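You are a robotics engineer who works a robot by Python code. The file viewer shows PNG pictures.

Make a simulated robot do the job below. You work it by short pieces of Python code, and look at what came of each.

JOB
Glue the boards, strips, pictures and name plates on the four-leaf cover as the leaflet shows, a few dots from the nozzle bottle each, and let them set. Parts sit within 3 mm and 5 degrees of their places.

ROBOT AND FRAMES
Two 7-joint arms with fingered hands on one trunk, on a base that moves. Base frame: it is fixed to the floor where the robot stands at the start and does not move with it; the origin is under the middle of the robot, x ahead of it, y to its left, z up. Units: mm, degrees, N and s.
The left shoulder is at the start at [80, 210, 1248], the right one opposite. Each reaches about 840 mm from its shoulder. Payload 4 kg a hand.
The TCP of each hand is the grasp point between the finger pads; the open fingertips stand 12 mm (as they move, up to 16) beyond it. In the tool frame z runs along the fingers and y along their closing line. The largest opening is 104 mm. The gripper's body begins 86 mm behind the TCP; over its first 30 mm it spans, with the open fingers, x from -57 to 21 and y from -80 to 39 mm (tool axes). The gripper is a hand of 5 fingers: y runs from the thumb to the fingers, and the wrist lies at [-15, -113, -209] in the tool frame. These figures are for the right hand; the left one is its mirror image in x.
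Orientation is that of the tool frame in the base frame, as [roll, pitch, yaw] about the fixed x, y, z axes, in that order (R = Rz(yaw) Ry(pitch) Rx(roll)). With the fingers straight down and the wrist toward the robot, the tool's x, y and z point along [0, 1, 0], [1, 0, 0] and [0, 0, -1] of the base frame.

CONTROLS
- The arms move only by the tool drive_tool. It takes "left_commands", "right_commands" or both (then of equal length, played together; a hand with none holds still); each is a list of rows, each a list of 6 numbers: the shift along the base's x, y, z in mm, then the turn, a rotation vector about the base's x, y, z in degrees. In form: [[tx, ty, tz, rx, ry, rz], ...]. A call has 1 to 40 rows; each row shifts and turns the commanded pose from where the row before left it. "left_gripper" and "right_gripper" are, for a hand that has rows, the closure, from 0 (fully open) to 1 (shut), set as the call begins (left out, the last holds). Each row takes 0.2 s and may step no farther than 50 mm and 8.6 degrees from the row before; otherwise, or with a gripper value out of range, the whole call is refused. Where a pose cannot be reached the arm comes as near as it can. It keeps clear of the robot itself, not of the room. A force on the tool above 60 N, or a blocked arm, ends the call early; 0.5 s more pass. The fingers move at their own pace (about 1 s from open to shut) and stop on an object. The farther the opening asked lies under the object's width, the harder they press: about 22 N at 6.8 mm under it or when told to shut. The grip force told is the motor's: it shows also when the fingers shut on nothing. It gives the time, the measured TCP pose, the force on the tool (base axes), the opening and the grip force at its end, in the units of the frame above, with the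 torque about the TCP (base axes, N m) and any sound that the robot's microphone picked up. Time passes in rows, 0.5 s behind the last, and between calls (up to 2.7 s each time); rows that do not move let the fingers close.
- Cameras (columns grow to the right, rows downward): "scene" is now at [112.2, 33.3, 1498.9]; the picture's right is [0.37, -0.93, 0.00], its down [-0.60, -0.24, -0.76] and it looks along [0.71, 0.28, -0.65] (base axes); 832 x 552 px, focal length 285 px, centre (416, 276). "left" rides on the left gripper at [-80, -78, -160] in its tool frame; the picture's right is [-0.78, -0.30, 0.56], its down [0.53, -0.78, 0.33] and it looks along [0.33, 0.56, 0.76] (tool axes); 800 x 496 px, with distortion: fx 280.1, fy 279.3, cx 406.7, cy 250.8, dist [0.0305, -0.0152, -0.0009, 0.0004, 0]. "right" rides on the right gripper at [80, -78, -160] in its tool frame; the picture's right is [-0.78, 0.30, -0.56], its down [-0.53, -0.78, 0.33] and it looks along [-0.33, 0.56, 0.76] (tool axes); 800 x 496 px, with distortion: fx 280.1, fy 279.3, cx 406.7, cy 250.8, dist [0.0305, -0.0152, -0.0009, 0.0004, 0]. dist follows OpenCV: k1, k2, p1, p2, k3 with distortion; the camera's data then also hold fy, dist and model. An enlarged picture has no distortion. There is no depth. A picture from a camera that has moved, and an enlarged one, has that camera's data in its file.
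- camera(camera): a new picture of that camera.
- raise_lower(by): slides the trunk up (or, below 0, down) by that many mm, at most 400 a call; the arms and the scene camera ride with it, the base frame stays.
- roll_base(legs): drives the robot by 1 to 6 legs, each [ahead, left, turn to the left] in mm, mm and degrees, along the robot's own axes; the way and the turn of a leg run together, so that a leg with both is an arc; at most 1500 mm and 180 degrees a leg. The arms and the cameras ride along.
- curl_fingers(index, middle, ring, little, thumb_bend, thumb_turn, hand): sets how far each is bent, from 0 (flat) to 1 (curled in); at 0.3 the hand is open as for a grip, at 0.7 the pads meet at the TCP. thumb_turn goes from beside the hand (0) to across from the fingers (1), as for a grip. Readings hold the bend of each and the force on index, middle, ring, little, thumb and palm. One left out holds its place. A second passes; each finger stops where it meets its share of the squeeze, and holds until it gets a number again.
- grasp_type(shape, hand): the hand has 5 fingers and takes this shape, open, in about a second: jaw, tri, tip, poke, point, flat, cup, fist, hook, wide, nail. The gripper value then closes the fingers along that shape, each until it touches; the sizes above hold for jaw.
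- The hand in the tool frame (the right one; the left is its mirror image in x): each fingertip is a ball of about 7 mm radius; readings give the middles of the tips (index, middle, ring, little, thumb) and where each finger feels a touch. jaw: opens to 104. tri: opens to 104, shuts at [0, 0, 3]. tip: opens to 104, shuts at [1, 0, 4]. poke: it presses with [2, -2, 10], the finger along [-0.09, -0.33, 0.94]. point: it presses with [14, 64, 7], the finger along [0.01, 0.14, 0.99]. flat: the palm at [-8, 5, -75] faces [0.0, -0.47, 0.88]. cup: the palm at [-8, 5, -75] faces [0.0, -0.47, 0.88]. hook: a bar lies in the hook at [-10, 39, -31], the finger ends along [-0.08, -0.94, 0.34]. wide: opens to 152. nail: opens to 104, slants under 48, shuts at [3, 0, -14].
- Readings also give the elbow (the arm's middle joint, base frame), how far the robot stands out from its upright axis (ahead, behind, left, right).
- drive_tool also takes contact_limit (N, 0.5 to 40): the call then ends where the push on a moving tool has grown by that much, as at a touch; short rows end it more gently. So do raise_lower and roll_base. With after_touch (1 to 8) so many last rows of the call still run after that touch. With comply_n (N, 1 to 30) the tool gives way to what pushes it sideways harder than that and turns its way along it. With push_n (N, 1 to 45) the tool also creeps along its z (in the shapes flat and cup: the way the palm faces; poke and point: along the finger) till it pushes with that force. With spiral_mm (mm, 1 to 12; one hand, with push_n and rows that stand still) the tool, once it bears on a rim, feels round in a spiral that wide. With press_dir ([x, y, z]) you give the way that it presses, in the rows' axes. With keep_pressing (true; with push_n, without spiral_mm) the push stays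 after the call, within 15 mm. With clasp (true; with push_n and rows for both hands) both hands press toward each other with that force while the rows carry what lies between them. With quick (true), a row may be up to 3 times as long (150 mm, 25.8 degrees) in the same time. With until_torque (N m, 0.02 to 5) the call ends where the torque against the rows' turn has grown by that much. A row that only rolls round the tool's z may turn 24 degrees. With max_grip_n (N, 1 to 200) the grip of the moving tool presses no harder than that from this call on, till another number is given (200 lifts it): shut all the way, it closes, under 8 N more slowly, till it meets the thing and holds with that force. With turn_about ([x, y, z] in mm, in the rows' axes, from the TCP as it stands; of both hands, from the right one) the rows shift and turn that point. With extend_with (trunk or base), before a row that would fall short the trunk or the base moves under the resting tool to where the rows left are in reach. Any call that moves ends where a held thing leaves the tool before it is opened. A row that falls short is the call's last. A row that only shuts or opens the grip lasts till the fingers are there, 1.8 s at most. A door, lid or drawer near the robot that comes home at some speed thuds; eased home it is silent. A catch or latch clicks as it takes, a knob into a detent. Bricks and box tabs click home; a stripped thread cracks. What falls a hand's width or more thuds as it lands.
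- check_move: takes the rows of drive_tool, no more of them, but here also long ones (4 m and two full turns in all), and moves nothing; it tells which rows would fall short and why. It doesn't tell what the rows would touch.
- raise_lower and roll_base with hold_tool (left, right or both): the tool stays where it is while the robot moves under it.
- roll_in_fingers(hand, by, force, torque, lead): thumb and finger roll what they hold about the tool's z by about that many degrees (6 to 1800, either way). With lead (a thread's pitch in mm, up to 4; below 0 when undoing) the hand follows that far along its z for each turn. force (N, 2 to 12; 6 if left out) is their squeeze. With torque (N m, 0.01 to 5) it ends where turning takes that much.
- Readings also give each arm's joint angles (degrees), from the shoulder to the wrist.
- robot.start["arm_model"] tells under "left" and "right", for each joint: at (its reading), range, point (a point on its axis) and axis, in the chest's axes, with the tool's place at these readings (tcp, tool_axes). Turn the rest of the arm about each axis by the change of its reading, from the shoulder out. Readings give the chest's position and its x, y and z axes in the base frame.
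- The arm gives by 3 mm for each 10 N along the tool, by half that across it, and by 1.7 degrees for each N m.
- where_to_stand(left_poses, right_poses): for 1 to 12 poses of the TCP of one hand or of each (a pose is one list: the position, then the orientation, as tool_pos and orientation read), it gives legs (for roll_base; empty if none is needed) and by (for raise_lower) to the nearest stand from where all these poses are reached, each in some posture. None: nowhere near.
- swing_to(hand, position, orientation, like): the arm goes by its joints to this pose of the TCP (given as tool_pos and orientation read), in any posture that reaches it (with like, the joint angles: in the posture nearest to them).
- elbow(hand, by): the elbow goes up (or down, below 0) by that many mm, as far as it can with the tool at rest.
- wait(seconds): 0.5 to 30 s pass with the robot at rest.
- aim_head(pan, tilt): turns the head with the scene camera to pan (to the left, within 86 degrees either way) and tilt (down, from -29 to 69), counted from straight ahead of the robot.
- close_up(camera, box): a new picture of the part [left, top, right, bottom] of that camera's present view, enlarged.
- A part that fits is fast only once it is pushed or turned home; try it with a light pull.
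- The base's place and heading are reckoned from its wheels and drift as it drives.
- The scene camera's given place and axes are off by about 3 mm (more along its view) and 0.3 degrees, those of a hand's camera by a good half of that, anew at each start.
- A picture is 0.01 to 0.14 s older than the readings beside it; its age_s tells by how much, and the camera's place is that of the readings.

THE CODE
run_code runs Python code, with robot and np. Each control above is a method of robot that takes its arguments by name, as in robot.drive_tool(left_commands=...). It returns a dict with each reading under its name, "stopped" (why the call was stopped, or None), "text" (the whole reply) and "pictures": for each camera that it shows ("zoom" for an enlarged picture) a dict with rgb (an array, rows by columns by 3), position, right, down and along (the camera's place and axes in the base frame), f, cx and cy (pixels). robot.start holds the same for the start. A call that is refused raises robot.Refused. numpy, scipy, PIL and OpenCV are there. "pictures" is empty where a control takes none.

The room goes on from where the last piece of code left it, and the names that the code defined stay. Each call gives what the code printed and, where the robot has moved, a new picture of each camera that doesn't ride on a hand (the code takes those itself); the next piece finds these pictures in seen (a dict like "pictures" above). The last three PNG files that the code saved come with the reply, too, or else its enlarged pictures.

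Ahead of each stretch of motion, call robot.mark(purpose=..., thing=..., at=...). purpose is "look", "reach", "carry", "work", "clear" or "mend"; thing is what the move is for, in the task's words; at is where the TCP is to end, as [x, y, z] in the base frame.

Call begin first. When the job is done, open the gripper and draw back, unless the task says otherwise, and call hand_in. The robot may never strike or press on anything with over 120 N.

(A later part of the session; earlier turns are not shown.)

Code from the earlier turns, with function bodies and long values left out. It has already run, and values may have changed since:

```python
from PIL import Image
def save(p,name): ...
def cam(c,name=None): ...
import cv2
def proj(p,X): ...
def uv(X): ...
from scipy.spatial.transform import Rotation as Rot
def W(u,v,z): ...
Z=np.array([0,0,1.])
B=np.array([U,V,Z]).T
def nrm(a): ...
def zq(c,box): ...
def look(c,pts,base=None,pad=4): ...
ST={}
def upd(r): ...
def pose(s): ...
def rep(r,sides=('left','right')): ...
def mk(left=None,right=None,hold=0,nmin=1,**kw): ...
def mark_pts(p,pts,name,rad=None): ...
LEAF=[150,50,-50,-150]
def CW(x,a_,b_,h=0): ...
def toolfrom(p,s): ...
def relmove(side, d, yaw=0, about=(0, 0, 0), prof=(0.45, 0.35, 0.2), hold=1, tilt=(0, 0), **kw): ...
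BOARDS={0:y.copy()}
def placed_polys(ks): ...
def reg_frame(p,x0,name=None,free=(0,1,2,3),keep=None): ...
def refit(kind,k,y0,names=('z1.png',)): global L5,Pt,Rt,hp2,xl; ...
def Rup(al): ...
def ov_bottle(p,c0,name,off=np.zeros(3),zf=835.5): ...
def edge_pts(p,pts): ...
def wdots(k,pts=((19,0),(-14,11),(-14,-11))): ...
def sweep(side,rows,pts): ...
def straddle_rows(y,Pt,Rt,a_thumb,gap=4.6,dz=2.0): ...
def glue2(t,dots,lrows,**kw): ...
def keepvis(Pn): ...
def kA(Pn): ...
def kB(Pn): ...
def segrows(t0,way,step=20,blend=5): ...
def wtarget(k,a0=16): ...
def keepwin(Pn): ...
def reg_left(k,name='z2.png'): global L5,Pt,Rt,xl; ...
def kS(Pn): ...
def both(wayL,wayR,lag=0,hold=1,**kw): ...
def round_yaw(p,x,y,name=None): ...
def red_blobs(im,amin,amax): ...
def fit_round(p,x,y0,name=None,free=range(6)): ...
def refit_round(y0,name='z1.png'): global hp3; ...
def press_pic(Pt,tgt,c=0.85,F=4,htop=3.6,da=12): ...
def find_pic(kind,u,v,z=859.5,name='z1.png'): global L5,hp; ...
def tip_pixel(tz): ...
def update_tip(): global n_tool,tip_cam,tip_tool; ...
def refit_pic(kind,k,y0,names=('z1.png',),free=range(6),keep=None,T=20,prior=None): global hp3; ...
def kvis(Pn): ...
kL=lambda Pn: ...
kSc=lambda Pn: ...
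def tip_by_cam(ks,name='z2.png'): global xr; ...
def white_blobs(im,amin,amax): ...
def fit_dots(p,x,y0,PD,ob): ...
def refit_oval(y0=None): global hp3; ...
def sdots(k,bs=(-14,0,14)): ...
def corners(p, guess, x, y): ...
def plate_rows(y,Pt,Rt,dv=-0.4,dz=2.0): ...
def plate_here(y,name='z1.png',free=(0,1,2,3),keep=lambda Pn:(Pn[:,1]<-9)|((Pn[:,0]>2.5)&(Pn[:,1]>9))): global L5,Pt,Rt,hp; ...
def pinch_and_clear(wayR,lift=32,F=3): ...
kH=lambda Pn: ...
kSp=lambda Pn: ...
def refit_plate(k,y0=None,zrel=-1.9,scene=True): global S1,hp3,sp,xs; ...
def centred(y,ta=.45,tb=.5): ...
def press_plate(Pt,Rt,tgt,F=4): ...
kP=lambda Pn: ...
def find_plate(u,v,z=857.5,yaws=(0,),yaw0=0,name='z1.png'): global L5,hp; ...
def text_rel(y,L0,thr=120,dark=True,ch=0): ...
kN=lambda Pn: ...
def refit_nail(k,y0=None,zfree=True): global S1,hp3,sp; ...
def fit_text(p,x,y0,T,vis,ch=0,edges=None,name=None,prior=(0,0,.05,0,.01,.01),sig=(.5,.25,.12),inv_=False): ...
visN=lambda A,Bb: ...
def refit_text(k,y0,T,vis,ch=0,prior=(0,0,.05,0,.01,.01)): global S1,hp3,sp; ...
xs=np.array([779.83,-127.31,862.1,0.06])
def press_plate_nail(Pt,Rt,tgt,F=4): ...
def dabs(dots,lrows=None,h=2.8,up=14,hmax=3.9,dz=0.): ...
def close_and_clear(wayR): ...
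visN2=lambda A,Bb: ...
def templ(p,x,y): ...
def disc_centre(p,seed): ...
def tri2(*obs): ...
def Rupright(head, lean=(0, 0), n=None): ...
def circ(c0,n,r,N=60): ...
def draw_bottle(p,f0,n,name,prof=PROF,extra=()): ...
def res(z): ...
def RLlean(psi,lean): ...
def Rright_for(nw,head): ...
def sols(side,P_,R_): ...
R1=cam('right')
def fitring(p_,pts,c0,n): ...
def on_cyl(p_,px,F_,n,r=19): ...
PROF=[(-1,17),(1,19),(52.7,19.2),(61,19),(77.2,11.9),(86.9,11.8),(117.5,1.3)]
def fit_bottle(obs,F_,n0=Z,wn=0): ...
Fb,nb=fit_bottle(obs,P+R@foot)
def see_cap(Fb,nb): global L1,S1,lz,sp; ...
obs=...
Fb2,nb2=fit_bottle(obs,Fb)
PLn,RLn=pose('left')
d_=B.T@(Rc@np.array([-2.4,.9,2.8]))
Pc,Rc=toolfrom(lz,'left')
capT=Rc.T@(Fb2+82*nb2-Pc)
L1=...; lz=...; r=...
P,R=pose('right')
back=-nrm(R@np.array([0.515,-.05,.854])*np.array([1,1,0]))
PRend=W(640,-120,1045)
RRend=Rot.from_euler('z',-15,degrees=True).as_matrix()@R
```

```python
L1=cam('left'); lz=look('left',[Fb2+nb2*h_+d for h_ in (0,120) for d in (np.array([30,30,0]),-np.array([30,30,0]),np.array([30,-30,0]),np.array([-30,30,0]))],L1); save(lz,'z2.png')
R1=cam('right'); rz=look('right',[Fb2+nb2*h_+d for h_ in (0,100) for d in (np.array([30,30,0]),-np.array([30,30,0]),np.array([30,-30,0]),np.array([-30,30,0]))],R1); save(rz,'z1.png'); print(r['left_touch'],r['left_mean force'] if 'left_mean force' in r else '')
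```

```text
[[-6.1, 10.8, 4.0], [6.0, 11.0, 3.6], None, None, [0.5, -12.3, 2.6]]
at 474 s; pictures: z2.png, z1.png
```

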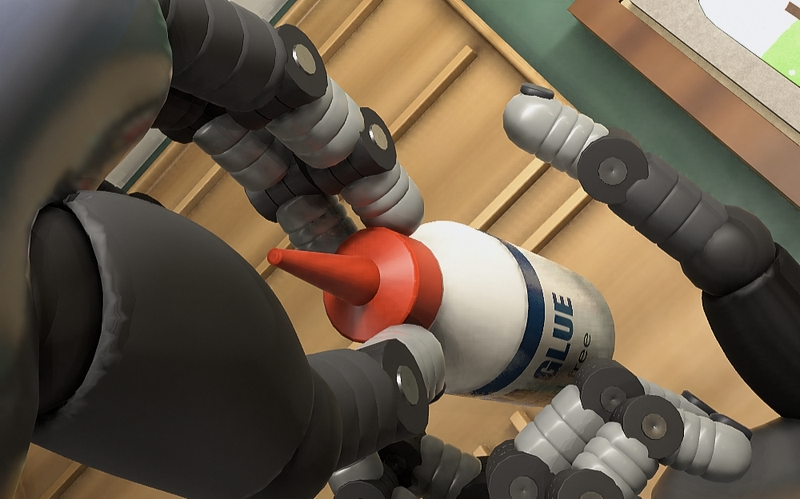

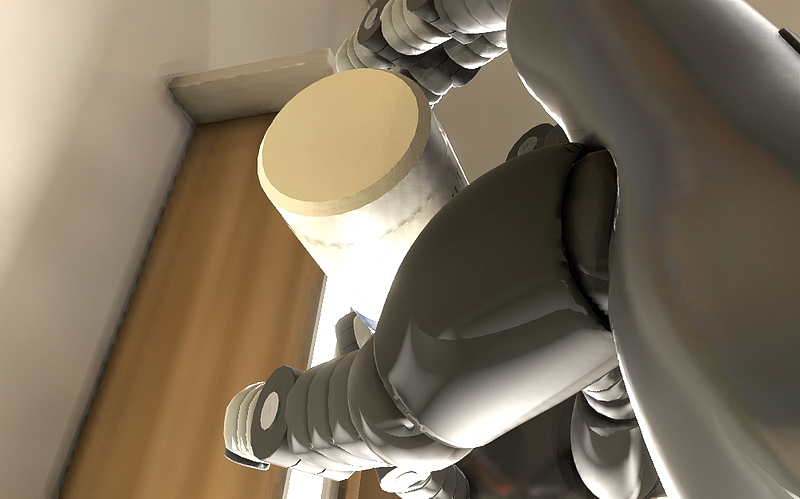

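```python
obs=[(lz,'tip',[(274,256)],1),
     (lz,(86.9,11.8),[(324,300),(334,330),(357,342),(385,333),(408,305),(417,275),(410,245),(392,230),(370,228),(345,241)],1),
     (lz,(77.2,11.9),[(430,326),(440,303),(443,278),(436,253)],1),
     (lz,(52.7,19.2),[(470,391),(497,375),(521,341),(529,305),(523,272),(503,243)],.5),
     (lz,'sil',[(540,256),(570,268)],.3),
     (lz,(2,19),[(600,290),(614,320),(614,350)],.3)]
Fb3,nb3=fit_bottle(obs,Fb2); draw_bottle(lz,Fb3,nb3,'z1.png',PROF)
Pc,Rc=toolfrom(lz,'left'); footL=Rc.T@(Fb3-Pc); nL=Rc.T@nb3; print('foot in tool',footL.round(1),nL.round(3),'tool',uv(Pc))
print('E',on_cyl(lz,(564,302),Fb3,nb3),'U',on_cyl(lz,(564,328),Fb3,nb3),'G',on_cyl(lz,(548,370),Fb3,nb3))
P,R=pose('right'); PLn,RLn=pose('left')
wayR=[(P+back*75,R),(W(625,30,1045),Rot.from_euler('z',-7,degrees=True).as_matrix()@R),(PRend,RRend)]
cr=mk(right=wayR,step=34)['right_commands']; print(len(cr))
sw=sweep('right',cr,[ST['right_fingertips'][i] for i in (0,1,4)]+[[80,-78,-160]])
for i in range(len(cr)): print(i,np.linalg.norm(sw[i,:3,:2]-uv(Fb3)[:2],axis=1).round(0),sw[i,3])
ax_=np.cross(nb3,Z); Rcor=Rot.from_rotvec(ax_).as_matrix()
RD_=Rcor@RLn; PD_=W(700,168.8,846.5+1+10)-RD_@footL; print(uv(PD_),np.degrees(np.linalg.norm(ax_)))
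lag=5; cl=mk(left=[(PD_,RD_)],step=24)['left_commands']; n=max(len(cr),len(cl)+lag)+1
cl2=[[0]*6]*lag+cl; cl2+=[[0]*6]*(n-len(cl2)); cr2=cr+[[0]*6]*(n-len(cr)); print(n,np.round(np.array(cl)[:,2]))
print(robot.check_move(left_commands=cl2,right_commands=cr2)['text'].split('\n')[0])
```

```text
foot [ 699.7  164.6 1012.1] n [0.008 0.045 0.999] cap [ 700.4  168.3 1094. ] res [ 0.   0.  -0.3  0.5  0.1  0.1  0.7  0.3 -0.5 -0.8  0.   0.4  0.1 -0.2
 -0.3  0.  -0.1  0.2  0.6  0.1 -0.1 -0.   0.1  0.1  0.  -0.   0.1  0.1
  0.1  0.1]
foot in tool [-4.  -0.5 85.8] [ 0.048 -0.001 -0.999] tool [ 701.   168.2 1097.9]
E (240, 32.6) U (221, 33.2) G (189, 33.0)
12
0 [50. 51. 47.] [626.5  57.7 900.9]
1 [54. 61. 52.] [597.   52.6 900.9]
2 [65. 74. 79.] [568.   38.2 900.9]
3 [ 63.  74. 111.] [557.7   8.6 900.9]
4 [ 74.  84. 143.] [550.3 -21.6 900.8]
5 [ 96. 103. 176.] [543.  -51.6 900.8]
6 [121. 126. 208.] [539.  -81.7 900.7]
7 [148. 151. 239.] [ 538.8 -111.5  900.6]
8 [176. 179. 270.] [ 539.  -141.1  900.6]
9 [207. 208. 302.] [ 539.4 -170.7  900.5]
10 [230. 231. 326.] [ 539.7 -193.4  900.5]
11 [243. 243. 339.] [ 539.8 -204.7  900.5]
[700.8 168.9 943.4] 2.6303857546147404
14 [-11. -22. -24. -24. -24. -24. -18.  -9.]
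every row is in reach
at 474 s; pictures: scene, z1.png
```

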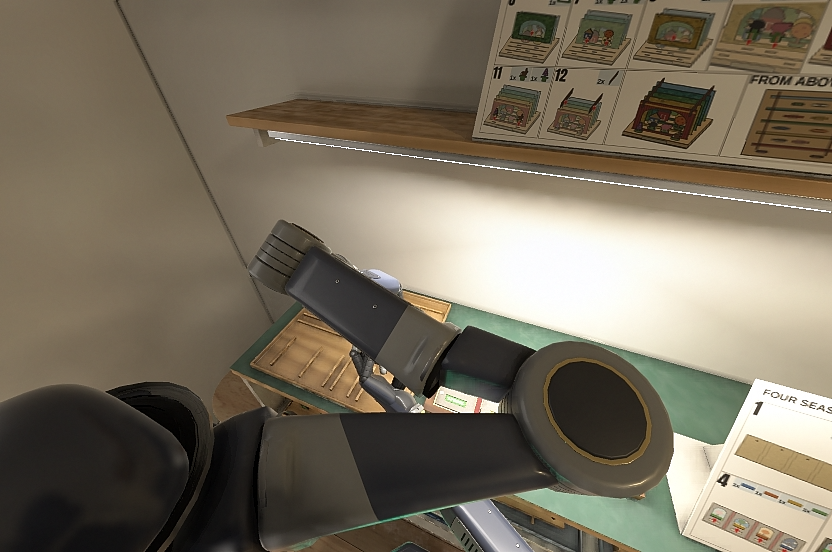

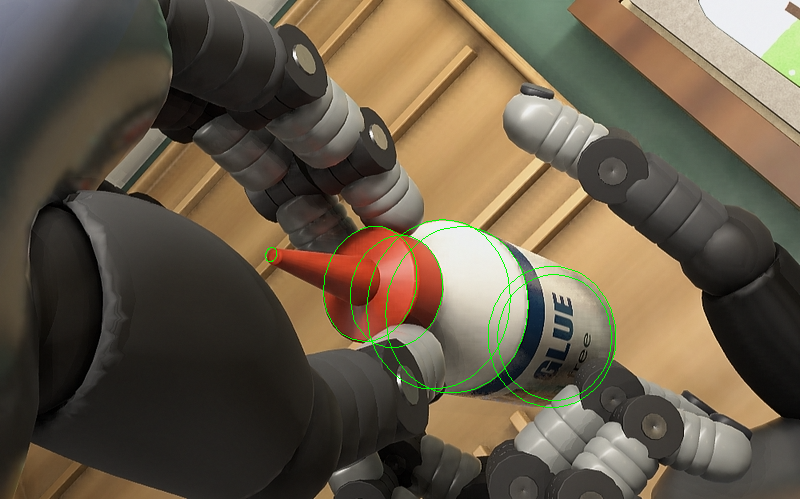

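```python
robot.mark(purpose="carry",thing="nozzle bottle",at=list(map(float,W(700.8,168.9,932))))
r=robot.drive_tool(left_commands=cl2,right_commands=cr2); rep(r); print(r.get('left_touch'),uv(r['left_elbow']),uv(r['right_elbow']))
PLn,RLn=pose('left'); Fb4=PLn+RLn@footL; nb4=RLn@nL
box=[Fb4+nb4*h_+d for h_ in (-12,120) for d in (np.array([30,30,0]),-np.array([30,30,0]),np.array([30,-30,0]),np.array([-30,30,0]))]
L1=cam('left'); lz=look('left',box,L1); Pc,Rc=toolfrom(lz,'left'); draw_bottle(lz,Pc+Rc@footL,Rc@nL,'z1.png',PROF)
R1=cam('right'); rz=look('right',box,R1); save(rz,'z2.png'); S1=cam('scene'); sp=look('scene',box,S1); save(sp,'z3.png'); print(uv(Pc),uv(Pc+Rc@footL))
```

```text
t 478.0 stopped: None 
  left uvz [701.1 168.4 942.5] ori [179.9, -2.5, 84.1] F [0.2, 0.2, -0.5] w 17.6 gf 6.9 ff [2.9, 3.5, 0.0, 0.1, 6.5, 0.0]
     tips [[-9.1, 15.1, 3.6], [7.9, 15.2, 4.5], [23.8, -5.4, -66.5], [37.0, -4.7, -70.1], [0.7, -17.3, 3.0]] q [-56, 79, 111, 126, -31, -80, -97]
  right uvz [ 640.7 -119.2 1045.5] ori [-7.8, 58.8, 0.5] F [0.1, 0.7, 0.5] w 89.7 gf 0.1 ff [0.0, 0.1, 0.0, 0.0, 0.0, 0.1]
     tips [[9.5, 51.7, 4.3], [-8.7, 51.7, 3.9], [-24.2, -7.0, -55.9], [-37.2, -7.9, -62.4], [-0.4, -52.7, 3.5]] q [-32, -43, 5, 113, -14, 44, -95]
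[[-7.8, 9.9, 4.7], [5.7, 11.7, 4.7], None, None, [0.5, -10.3, 2.1]] [ 529.1  -85.  1198. ] [ 190.9 -365.5 1042.5]
[702.5 170.5 944. ] [702.3 170.7 858. ]
at 478 s; pictures: scene, z1.png, z2.png, z3.png
```

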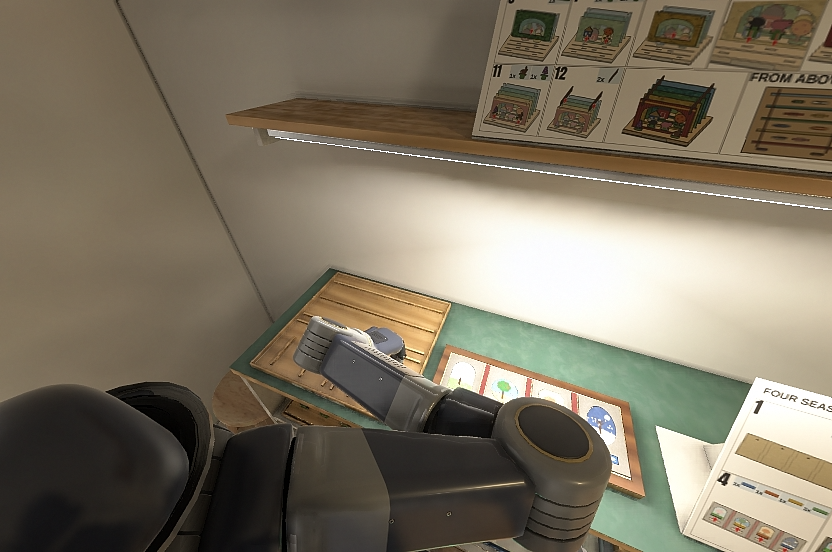

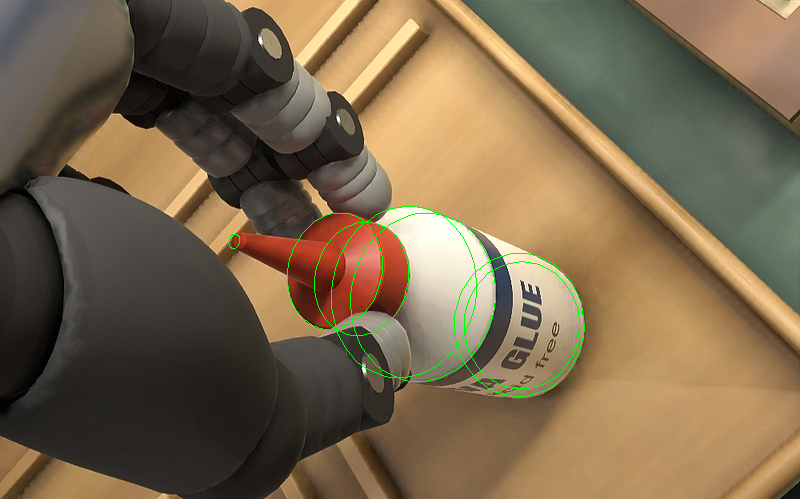

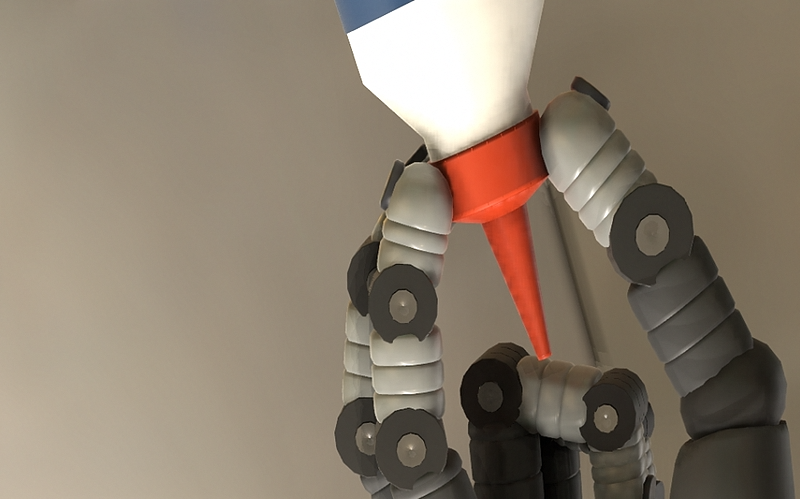

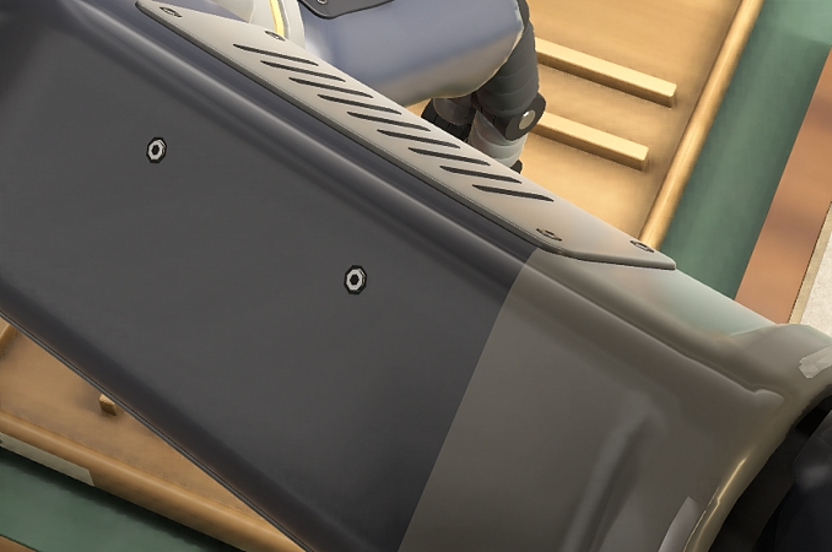

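```python
rows=[list(B@np.array(d_))+[0,0,0] for d_ in ([-1,-1,-3.5],[-.7,-.7,-3],[0,0,-2],[0,0,-1.5],[0,0,-1.2],[0,0,-1.2],[0,0,-1],[0,0,-1],[0,0,-1],[0,0,-1],[0,0,-1],[0,0,-1])]
r=robot.drive_tool(left_commands=rows,contact_limit=2.0); rep(r,['left']); print(r.get('left_touch'))
L1=cam('left'); lz=look('left',box,L1); Pc,Rc=toolfrom(lz,'left'); draw_bottle(lz,Pc+Rc@footL,Rc@nL,'z1.png',PROF); print(uv(Pc),uv(Pc+Rc@footL))
R1=cam('right'); rz=look('right',box,R1); save(rz,'z2.png')
```

```text
t 479.7 stopped: stopped in row 6 (left hand): the force on the tool changed by as much as was asked; the commanded pose now lies on the row's line, as far along as the tool got 
  left uvz [698.8 168.4 933.2] ori [179.9, -2.5, 84.2] F [0.3, 0.3, 1.4] w 17.5 gf 6.8 ff [3.0, 3.7, 0.0, 0.1, 6.8, 0.0]
     tips [[-10.6, 14.7, 3.6], [7.9, 15.2, 4.5], [23.8, -5.4, -66.5], [37.0, -4.7, -70.1], [0.7, -17.3, 3.0]] q [-57, 78, 113, 126, -28, -79, -98]
[[-7.4, 9.7, 4.6], [5.9, 11.1, 3.7], None, None, [0.1, -11.3, 3.2]]
[701.2 169.  932.7] [701.1 169.  846.8]
at 480 s; pictures: scene, z1.png, z2.png
```

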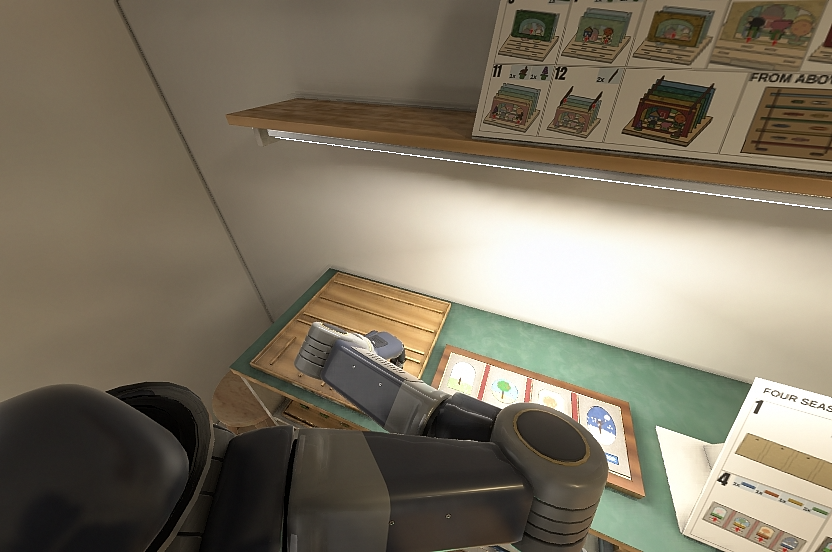

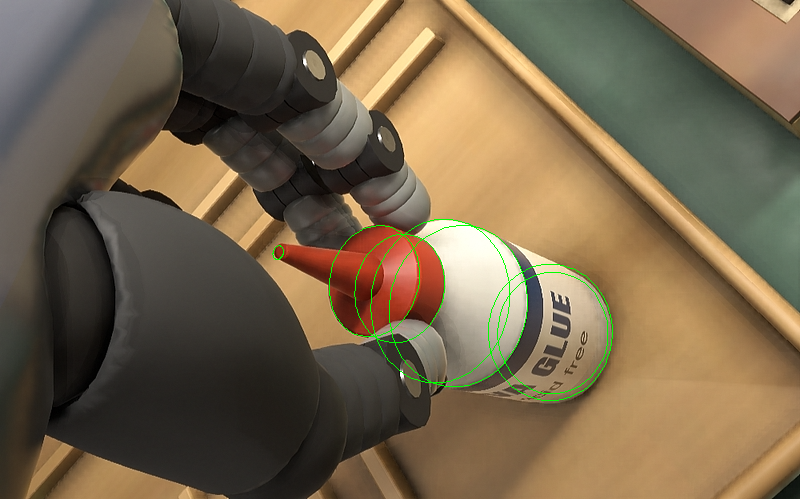

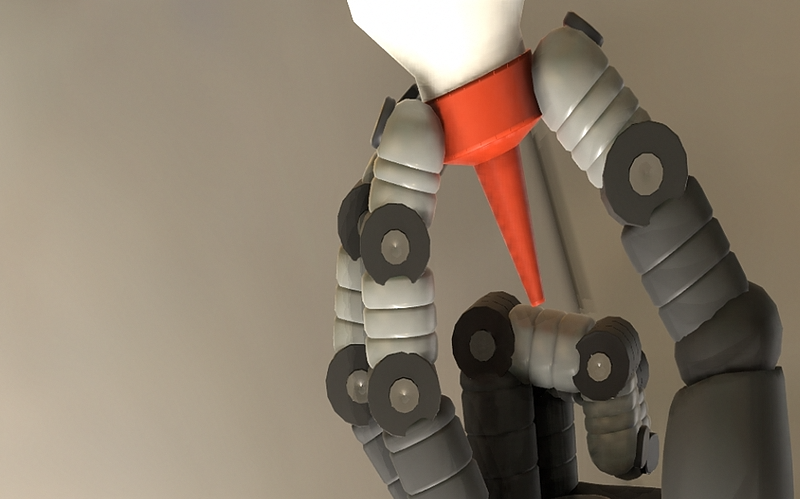

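```python
PLn,RLn=pose('left')
PLend=W(735,400,1040); RLend=RLlean(-5,12)
cl=mk(left=[(PLn+Z*75,RLn),(PLend,RLend)],step=34)['left_commands']
rows=[[0]*6]*3+cl
tx=robot.check_move(left_commands=rows)['text'].split('\n')[0]; print(tx)
print(sweep('left',rows,[[0,0,0]])[:,0].round(0).tolist())
assert 'every row' in tx
robot.mark(purpose="clear",thing="nozzle bottle",at=list(map(float,PLend)))
r=robot.drive_tool(left_commands=rows,left_gripper=0.2); rep(r); print(uv(r['left_elbow']))
S1=cam('scene'); L1=cam('left')
sp=look('scene',[CW(xs,a_,b_,0) for a_ in (-80,80) for b_ in (-200,200)],S1); save(sp,'z1.png')
lz=look('left',box,L1); save(lz,'z2.png')
```

```text
every row is in reach
[[699.0, 168.0, 933.0], [699.0, 168.0, 933.0], [699.0, 168.0, 933.0], [699.0, 168.0, 948.0], [699.0, 168.0, 977.0], [700.0, 178.0, 1006.0], [705.0, 208.0, 1014.0], [710.0, 239.0, 1018.0], [715.0, 270.0, 1022.0], [720.0, 302.0, 1026.0], [724.0, 333.0, 1031.0], [729.0, 364.0, 1035.0], [733.0, 388.0, 1038.0], [735.0, 400.0, 1040.0]]
t 484.6 stopped: None 
  left uvz [ 735.8  398.4 1041. ] ori [168.3, -0.3, 94.4] F [-0.4, -0.2, -0.7] w 84.4 gf 0.0 ff [0.0, 0.0, 0.0, 0.1, 0.1, 0.1]
     tips [[-9.2, 48.0, 4.0], [7.9, 48.9, 4.1], [25.5, -6.8, -55.9], [36.1, -8.2, -61.3], [0.8, -49.2, 3.3]] q [-2, 88, 94, 106, -40, -102, -106]
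  right uvz [ 641.5 -120.9 1044.9] ori [-7.8, 58.8, 0.5] F [-0.7, -0.5, 0.6] w 89.7 gf 0.0 ff [0.0, 0.1, 0.0, 0.0, 0.1, 0.1]
     tips [[9.5, 51.7, 4.3], [-8.7, 51.7, 3.9], [-24.2, -7.0, -55.9], [-37.2, -7.9, -62.4], [-0.4, -52.7, 3.5]] q [-31, -43, 5, 113, -14, 44, -95]
[ 676.1  142.6 1238.7]
at 485 s; pictures: scene, z1.png, z2.png
```

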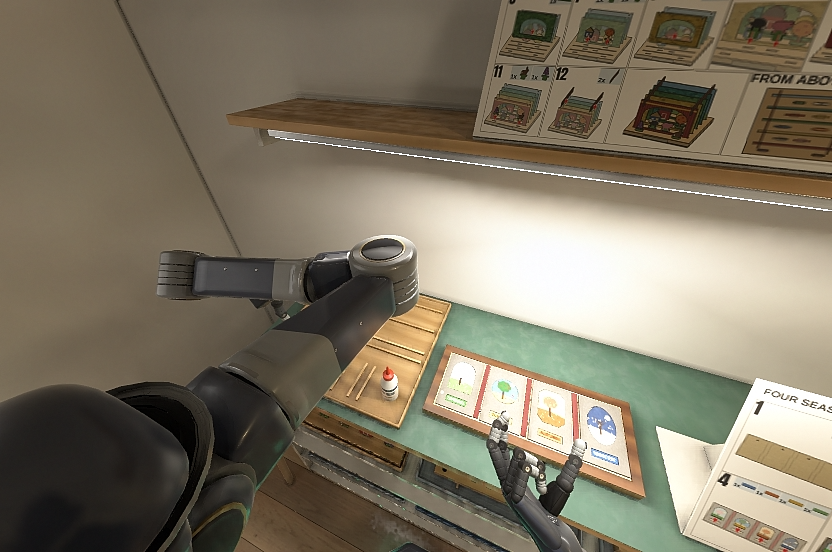

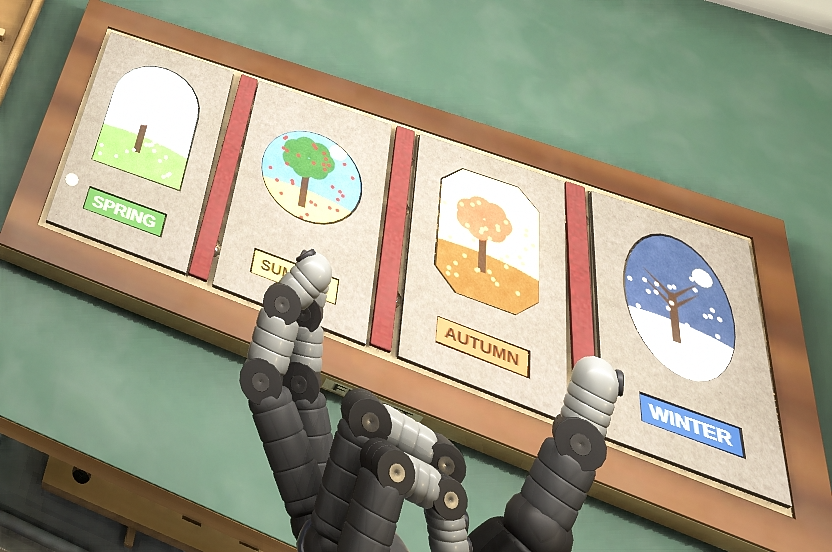

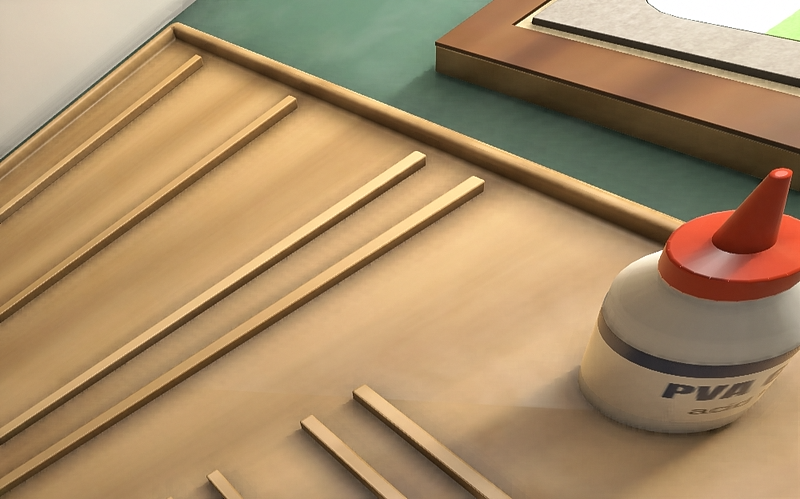

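```python
for i in range(2):
    r=robot.wait(seconds=30); upd(r)
print(r['clock'])
S1=cam('scene'); R1=cam('right')
sp=look('scene',[CW(xs,a_,b_,0) for a_ in (-70,70) for b_ in (90,200)],S1); save(sp,'z1.png')
save(zq('scene',[660,370,832,552]),'z2.png')
save(robot.start['pictures']['scene'],'z3.png')
```

```text
544.6
at 545 s; pictures: scene, z1.png, z2.png, z3.png
```

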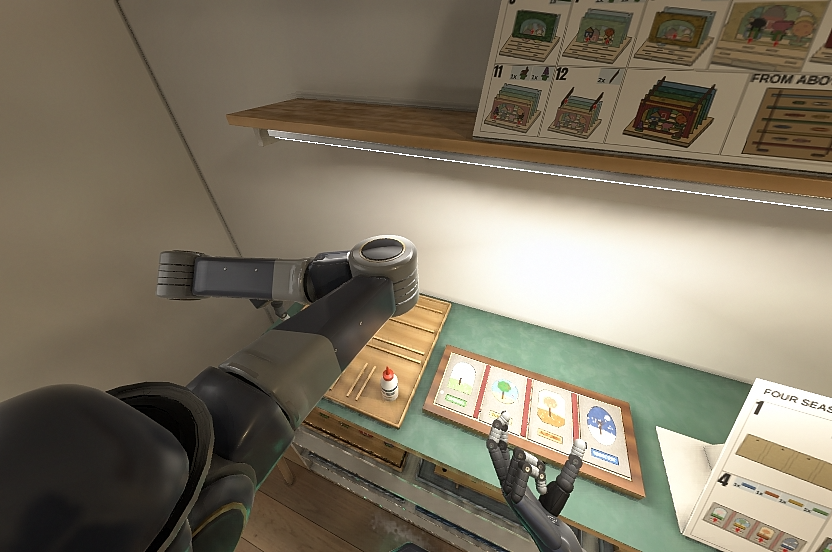

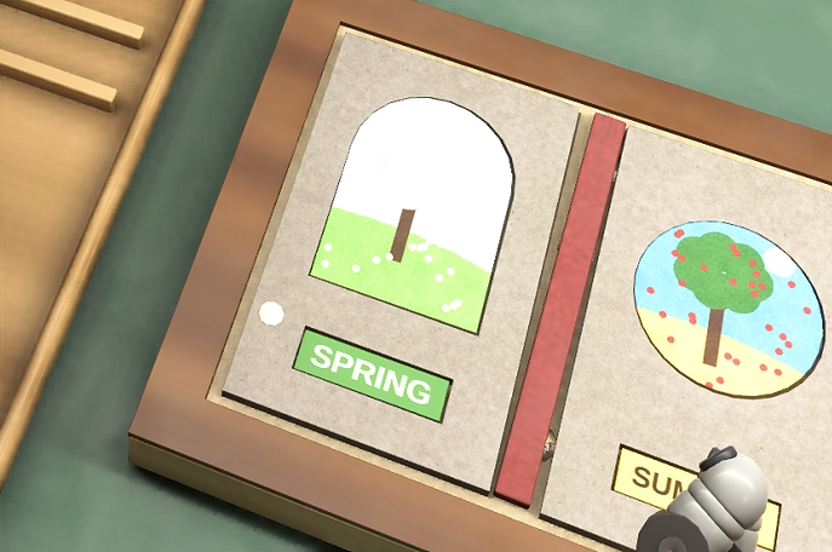

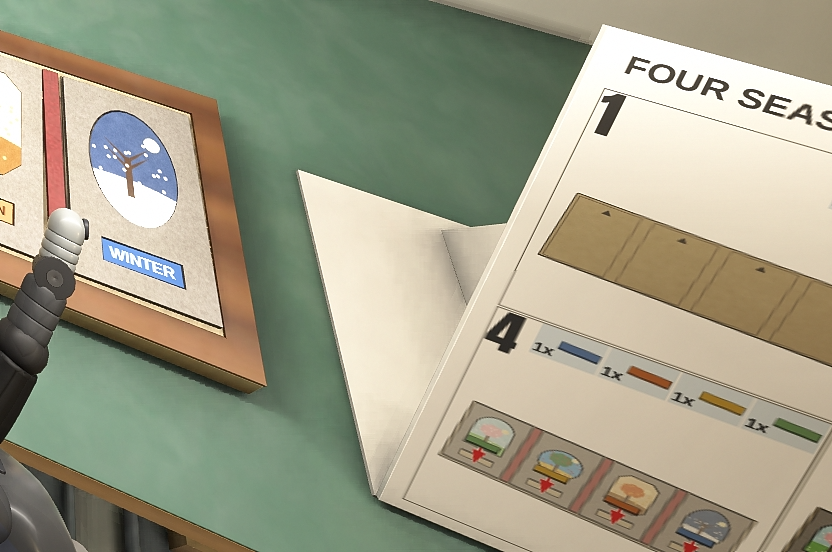

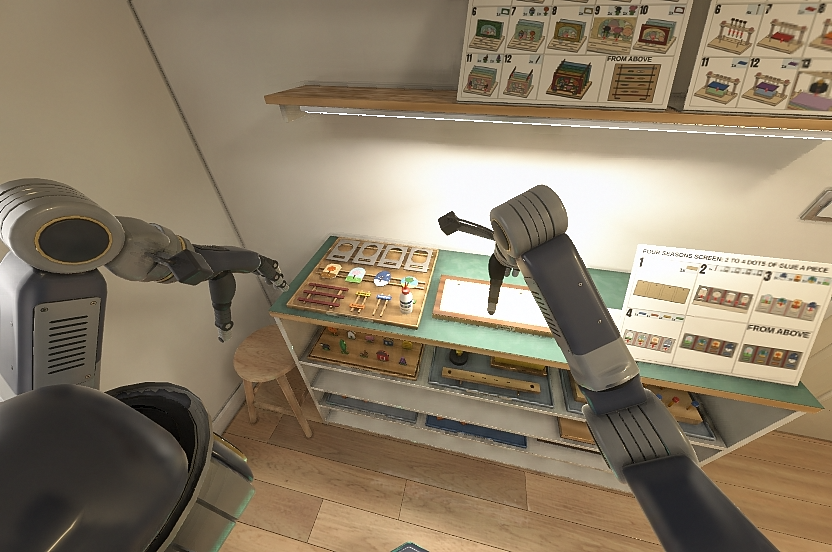

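```python
ims=[]
for i in range(4):
    r=robot.wait(seconds=30); upd(r)
    z_=look('scene',[CW(xs,a_,b_,3) for a_ in (-60,-25) for b_ in (165,200)]); ims.append(cv2.resize(np.asarray(z_['rgb']).astype(np.uint8),(400,300))); print(r['clock'])
Image.fromarray(np.vstack([np.hstack(ims[:2]),np.hstack(ims[2:])])).save('z1.png')
```

```text
574.6
604.6
634.6
664.6
at 665 s; pictures: scene, z1.png
```

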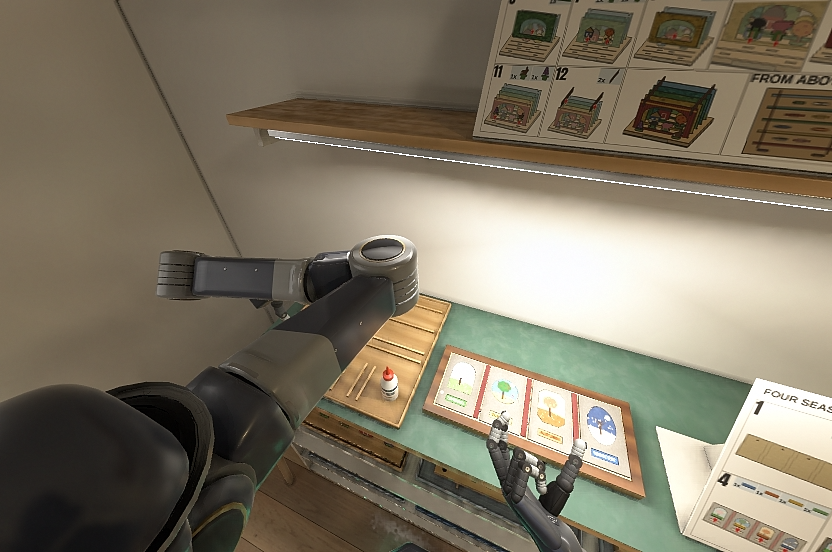

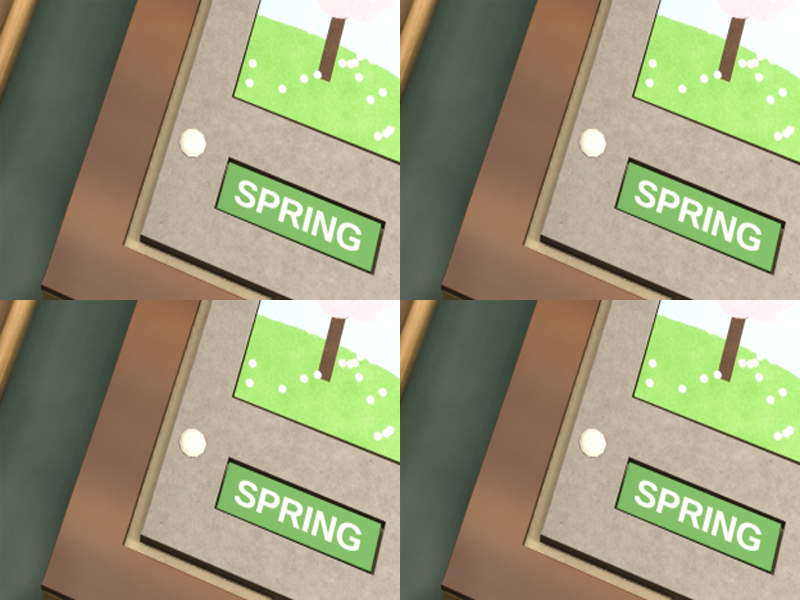

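```python
print(LEAF,{k:np.round(v_,1).tolist() for k,v_ in BOARDS.items()} if isinstance(BOARDS,dict) else np.round(BOARDS,1))
S1=cam('scene')
spA=look('scene',[CW(xs,a_,b_,0) for a_ in (-75,75) for b_ in (-5,200)],S1); save(spA,'z1.png')
spB=look('scene',[CW(xs,a_,b_,0) for a_ in (-75,75) for b_ in (-200,5)],S1); save(spB,'z2.png')
zb2=look('scene',box,S1); draw_bottle(zb2,W(699.6,168.1,847),Z,'z3.png',PROF)
```

```text
[150, 50, -50, -150] {0: [0.0, 150.6, 3.0, 0.3, 0.0, 0.0], 1: [-0.4, 50.4, 3.0, -0.4, 0.0, 0.0], 2: [-0.6, -50.9, 3.0, -0.4, 0.0, 0.0], 3: [-0.5, -151.2, 3.0, 0.7, 0.0, 0.0]}
at 665 s; pictures: z1.png, z2.png, z3.png
```

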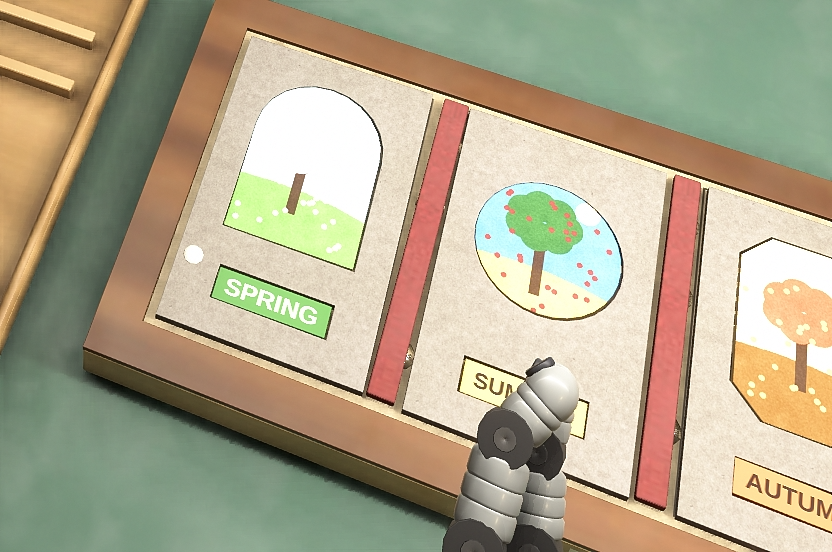

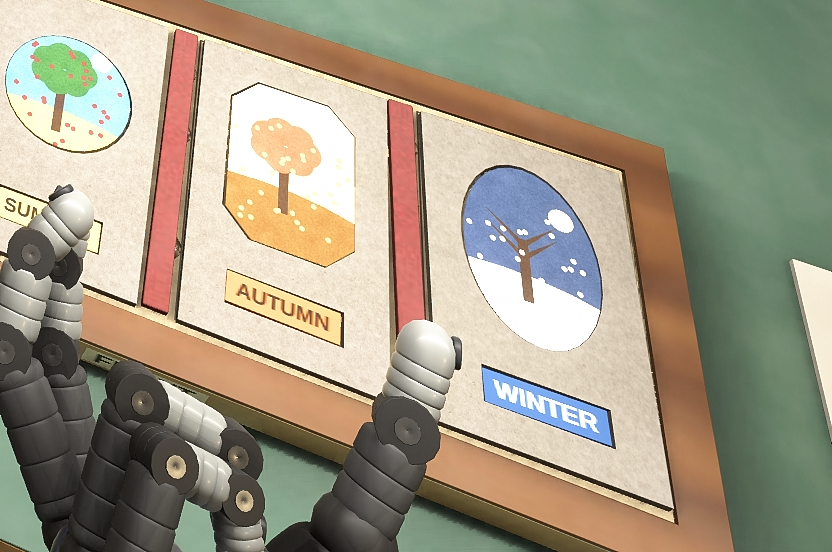

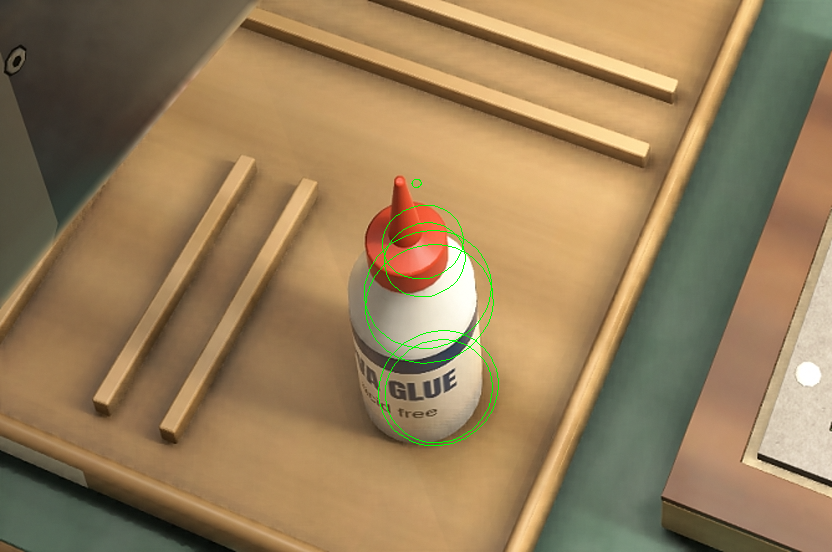

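Request:
hand_in()

```text
Handed in.
```

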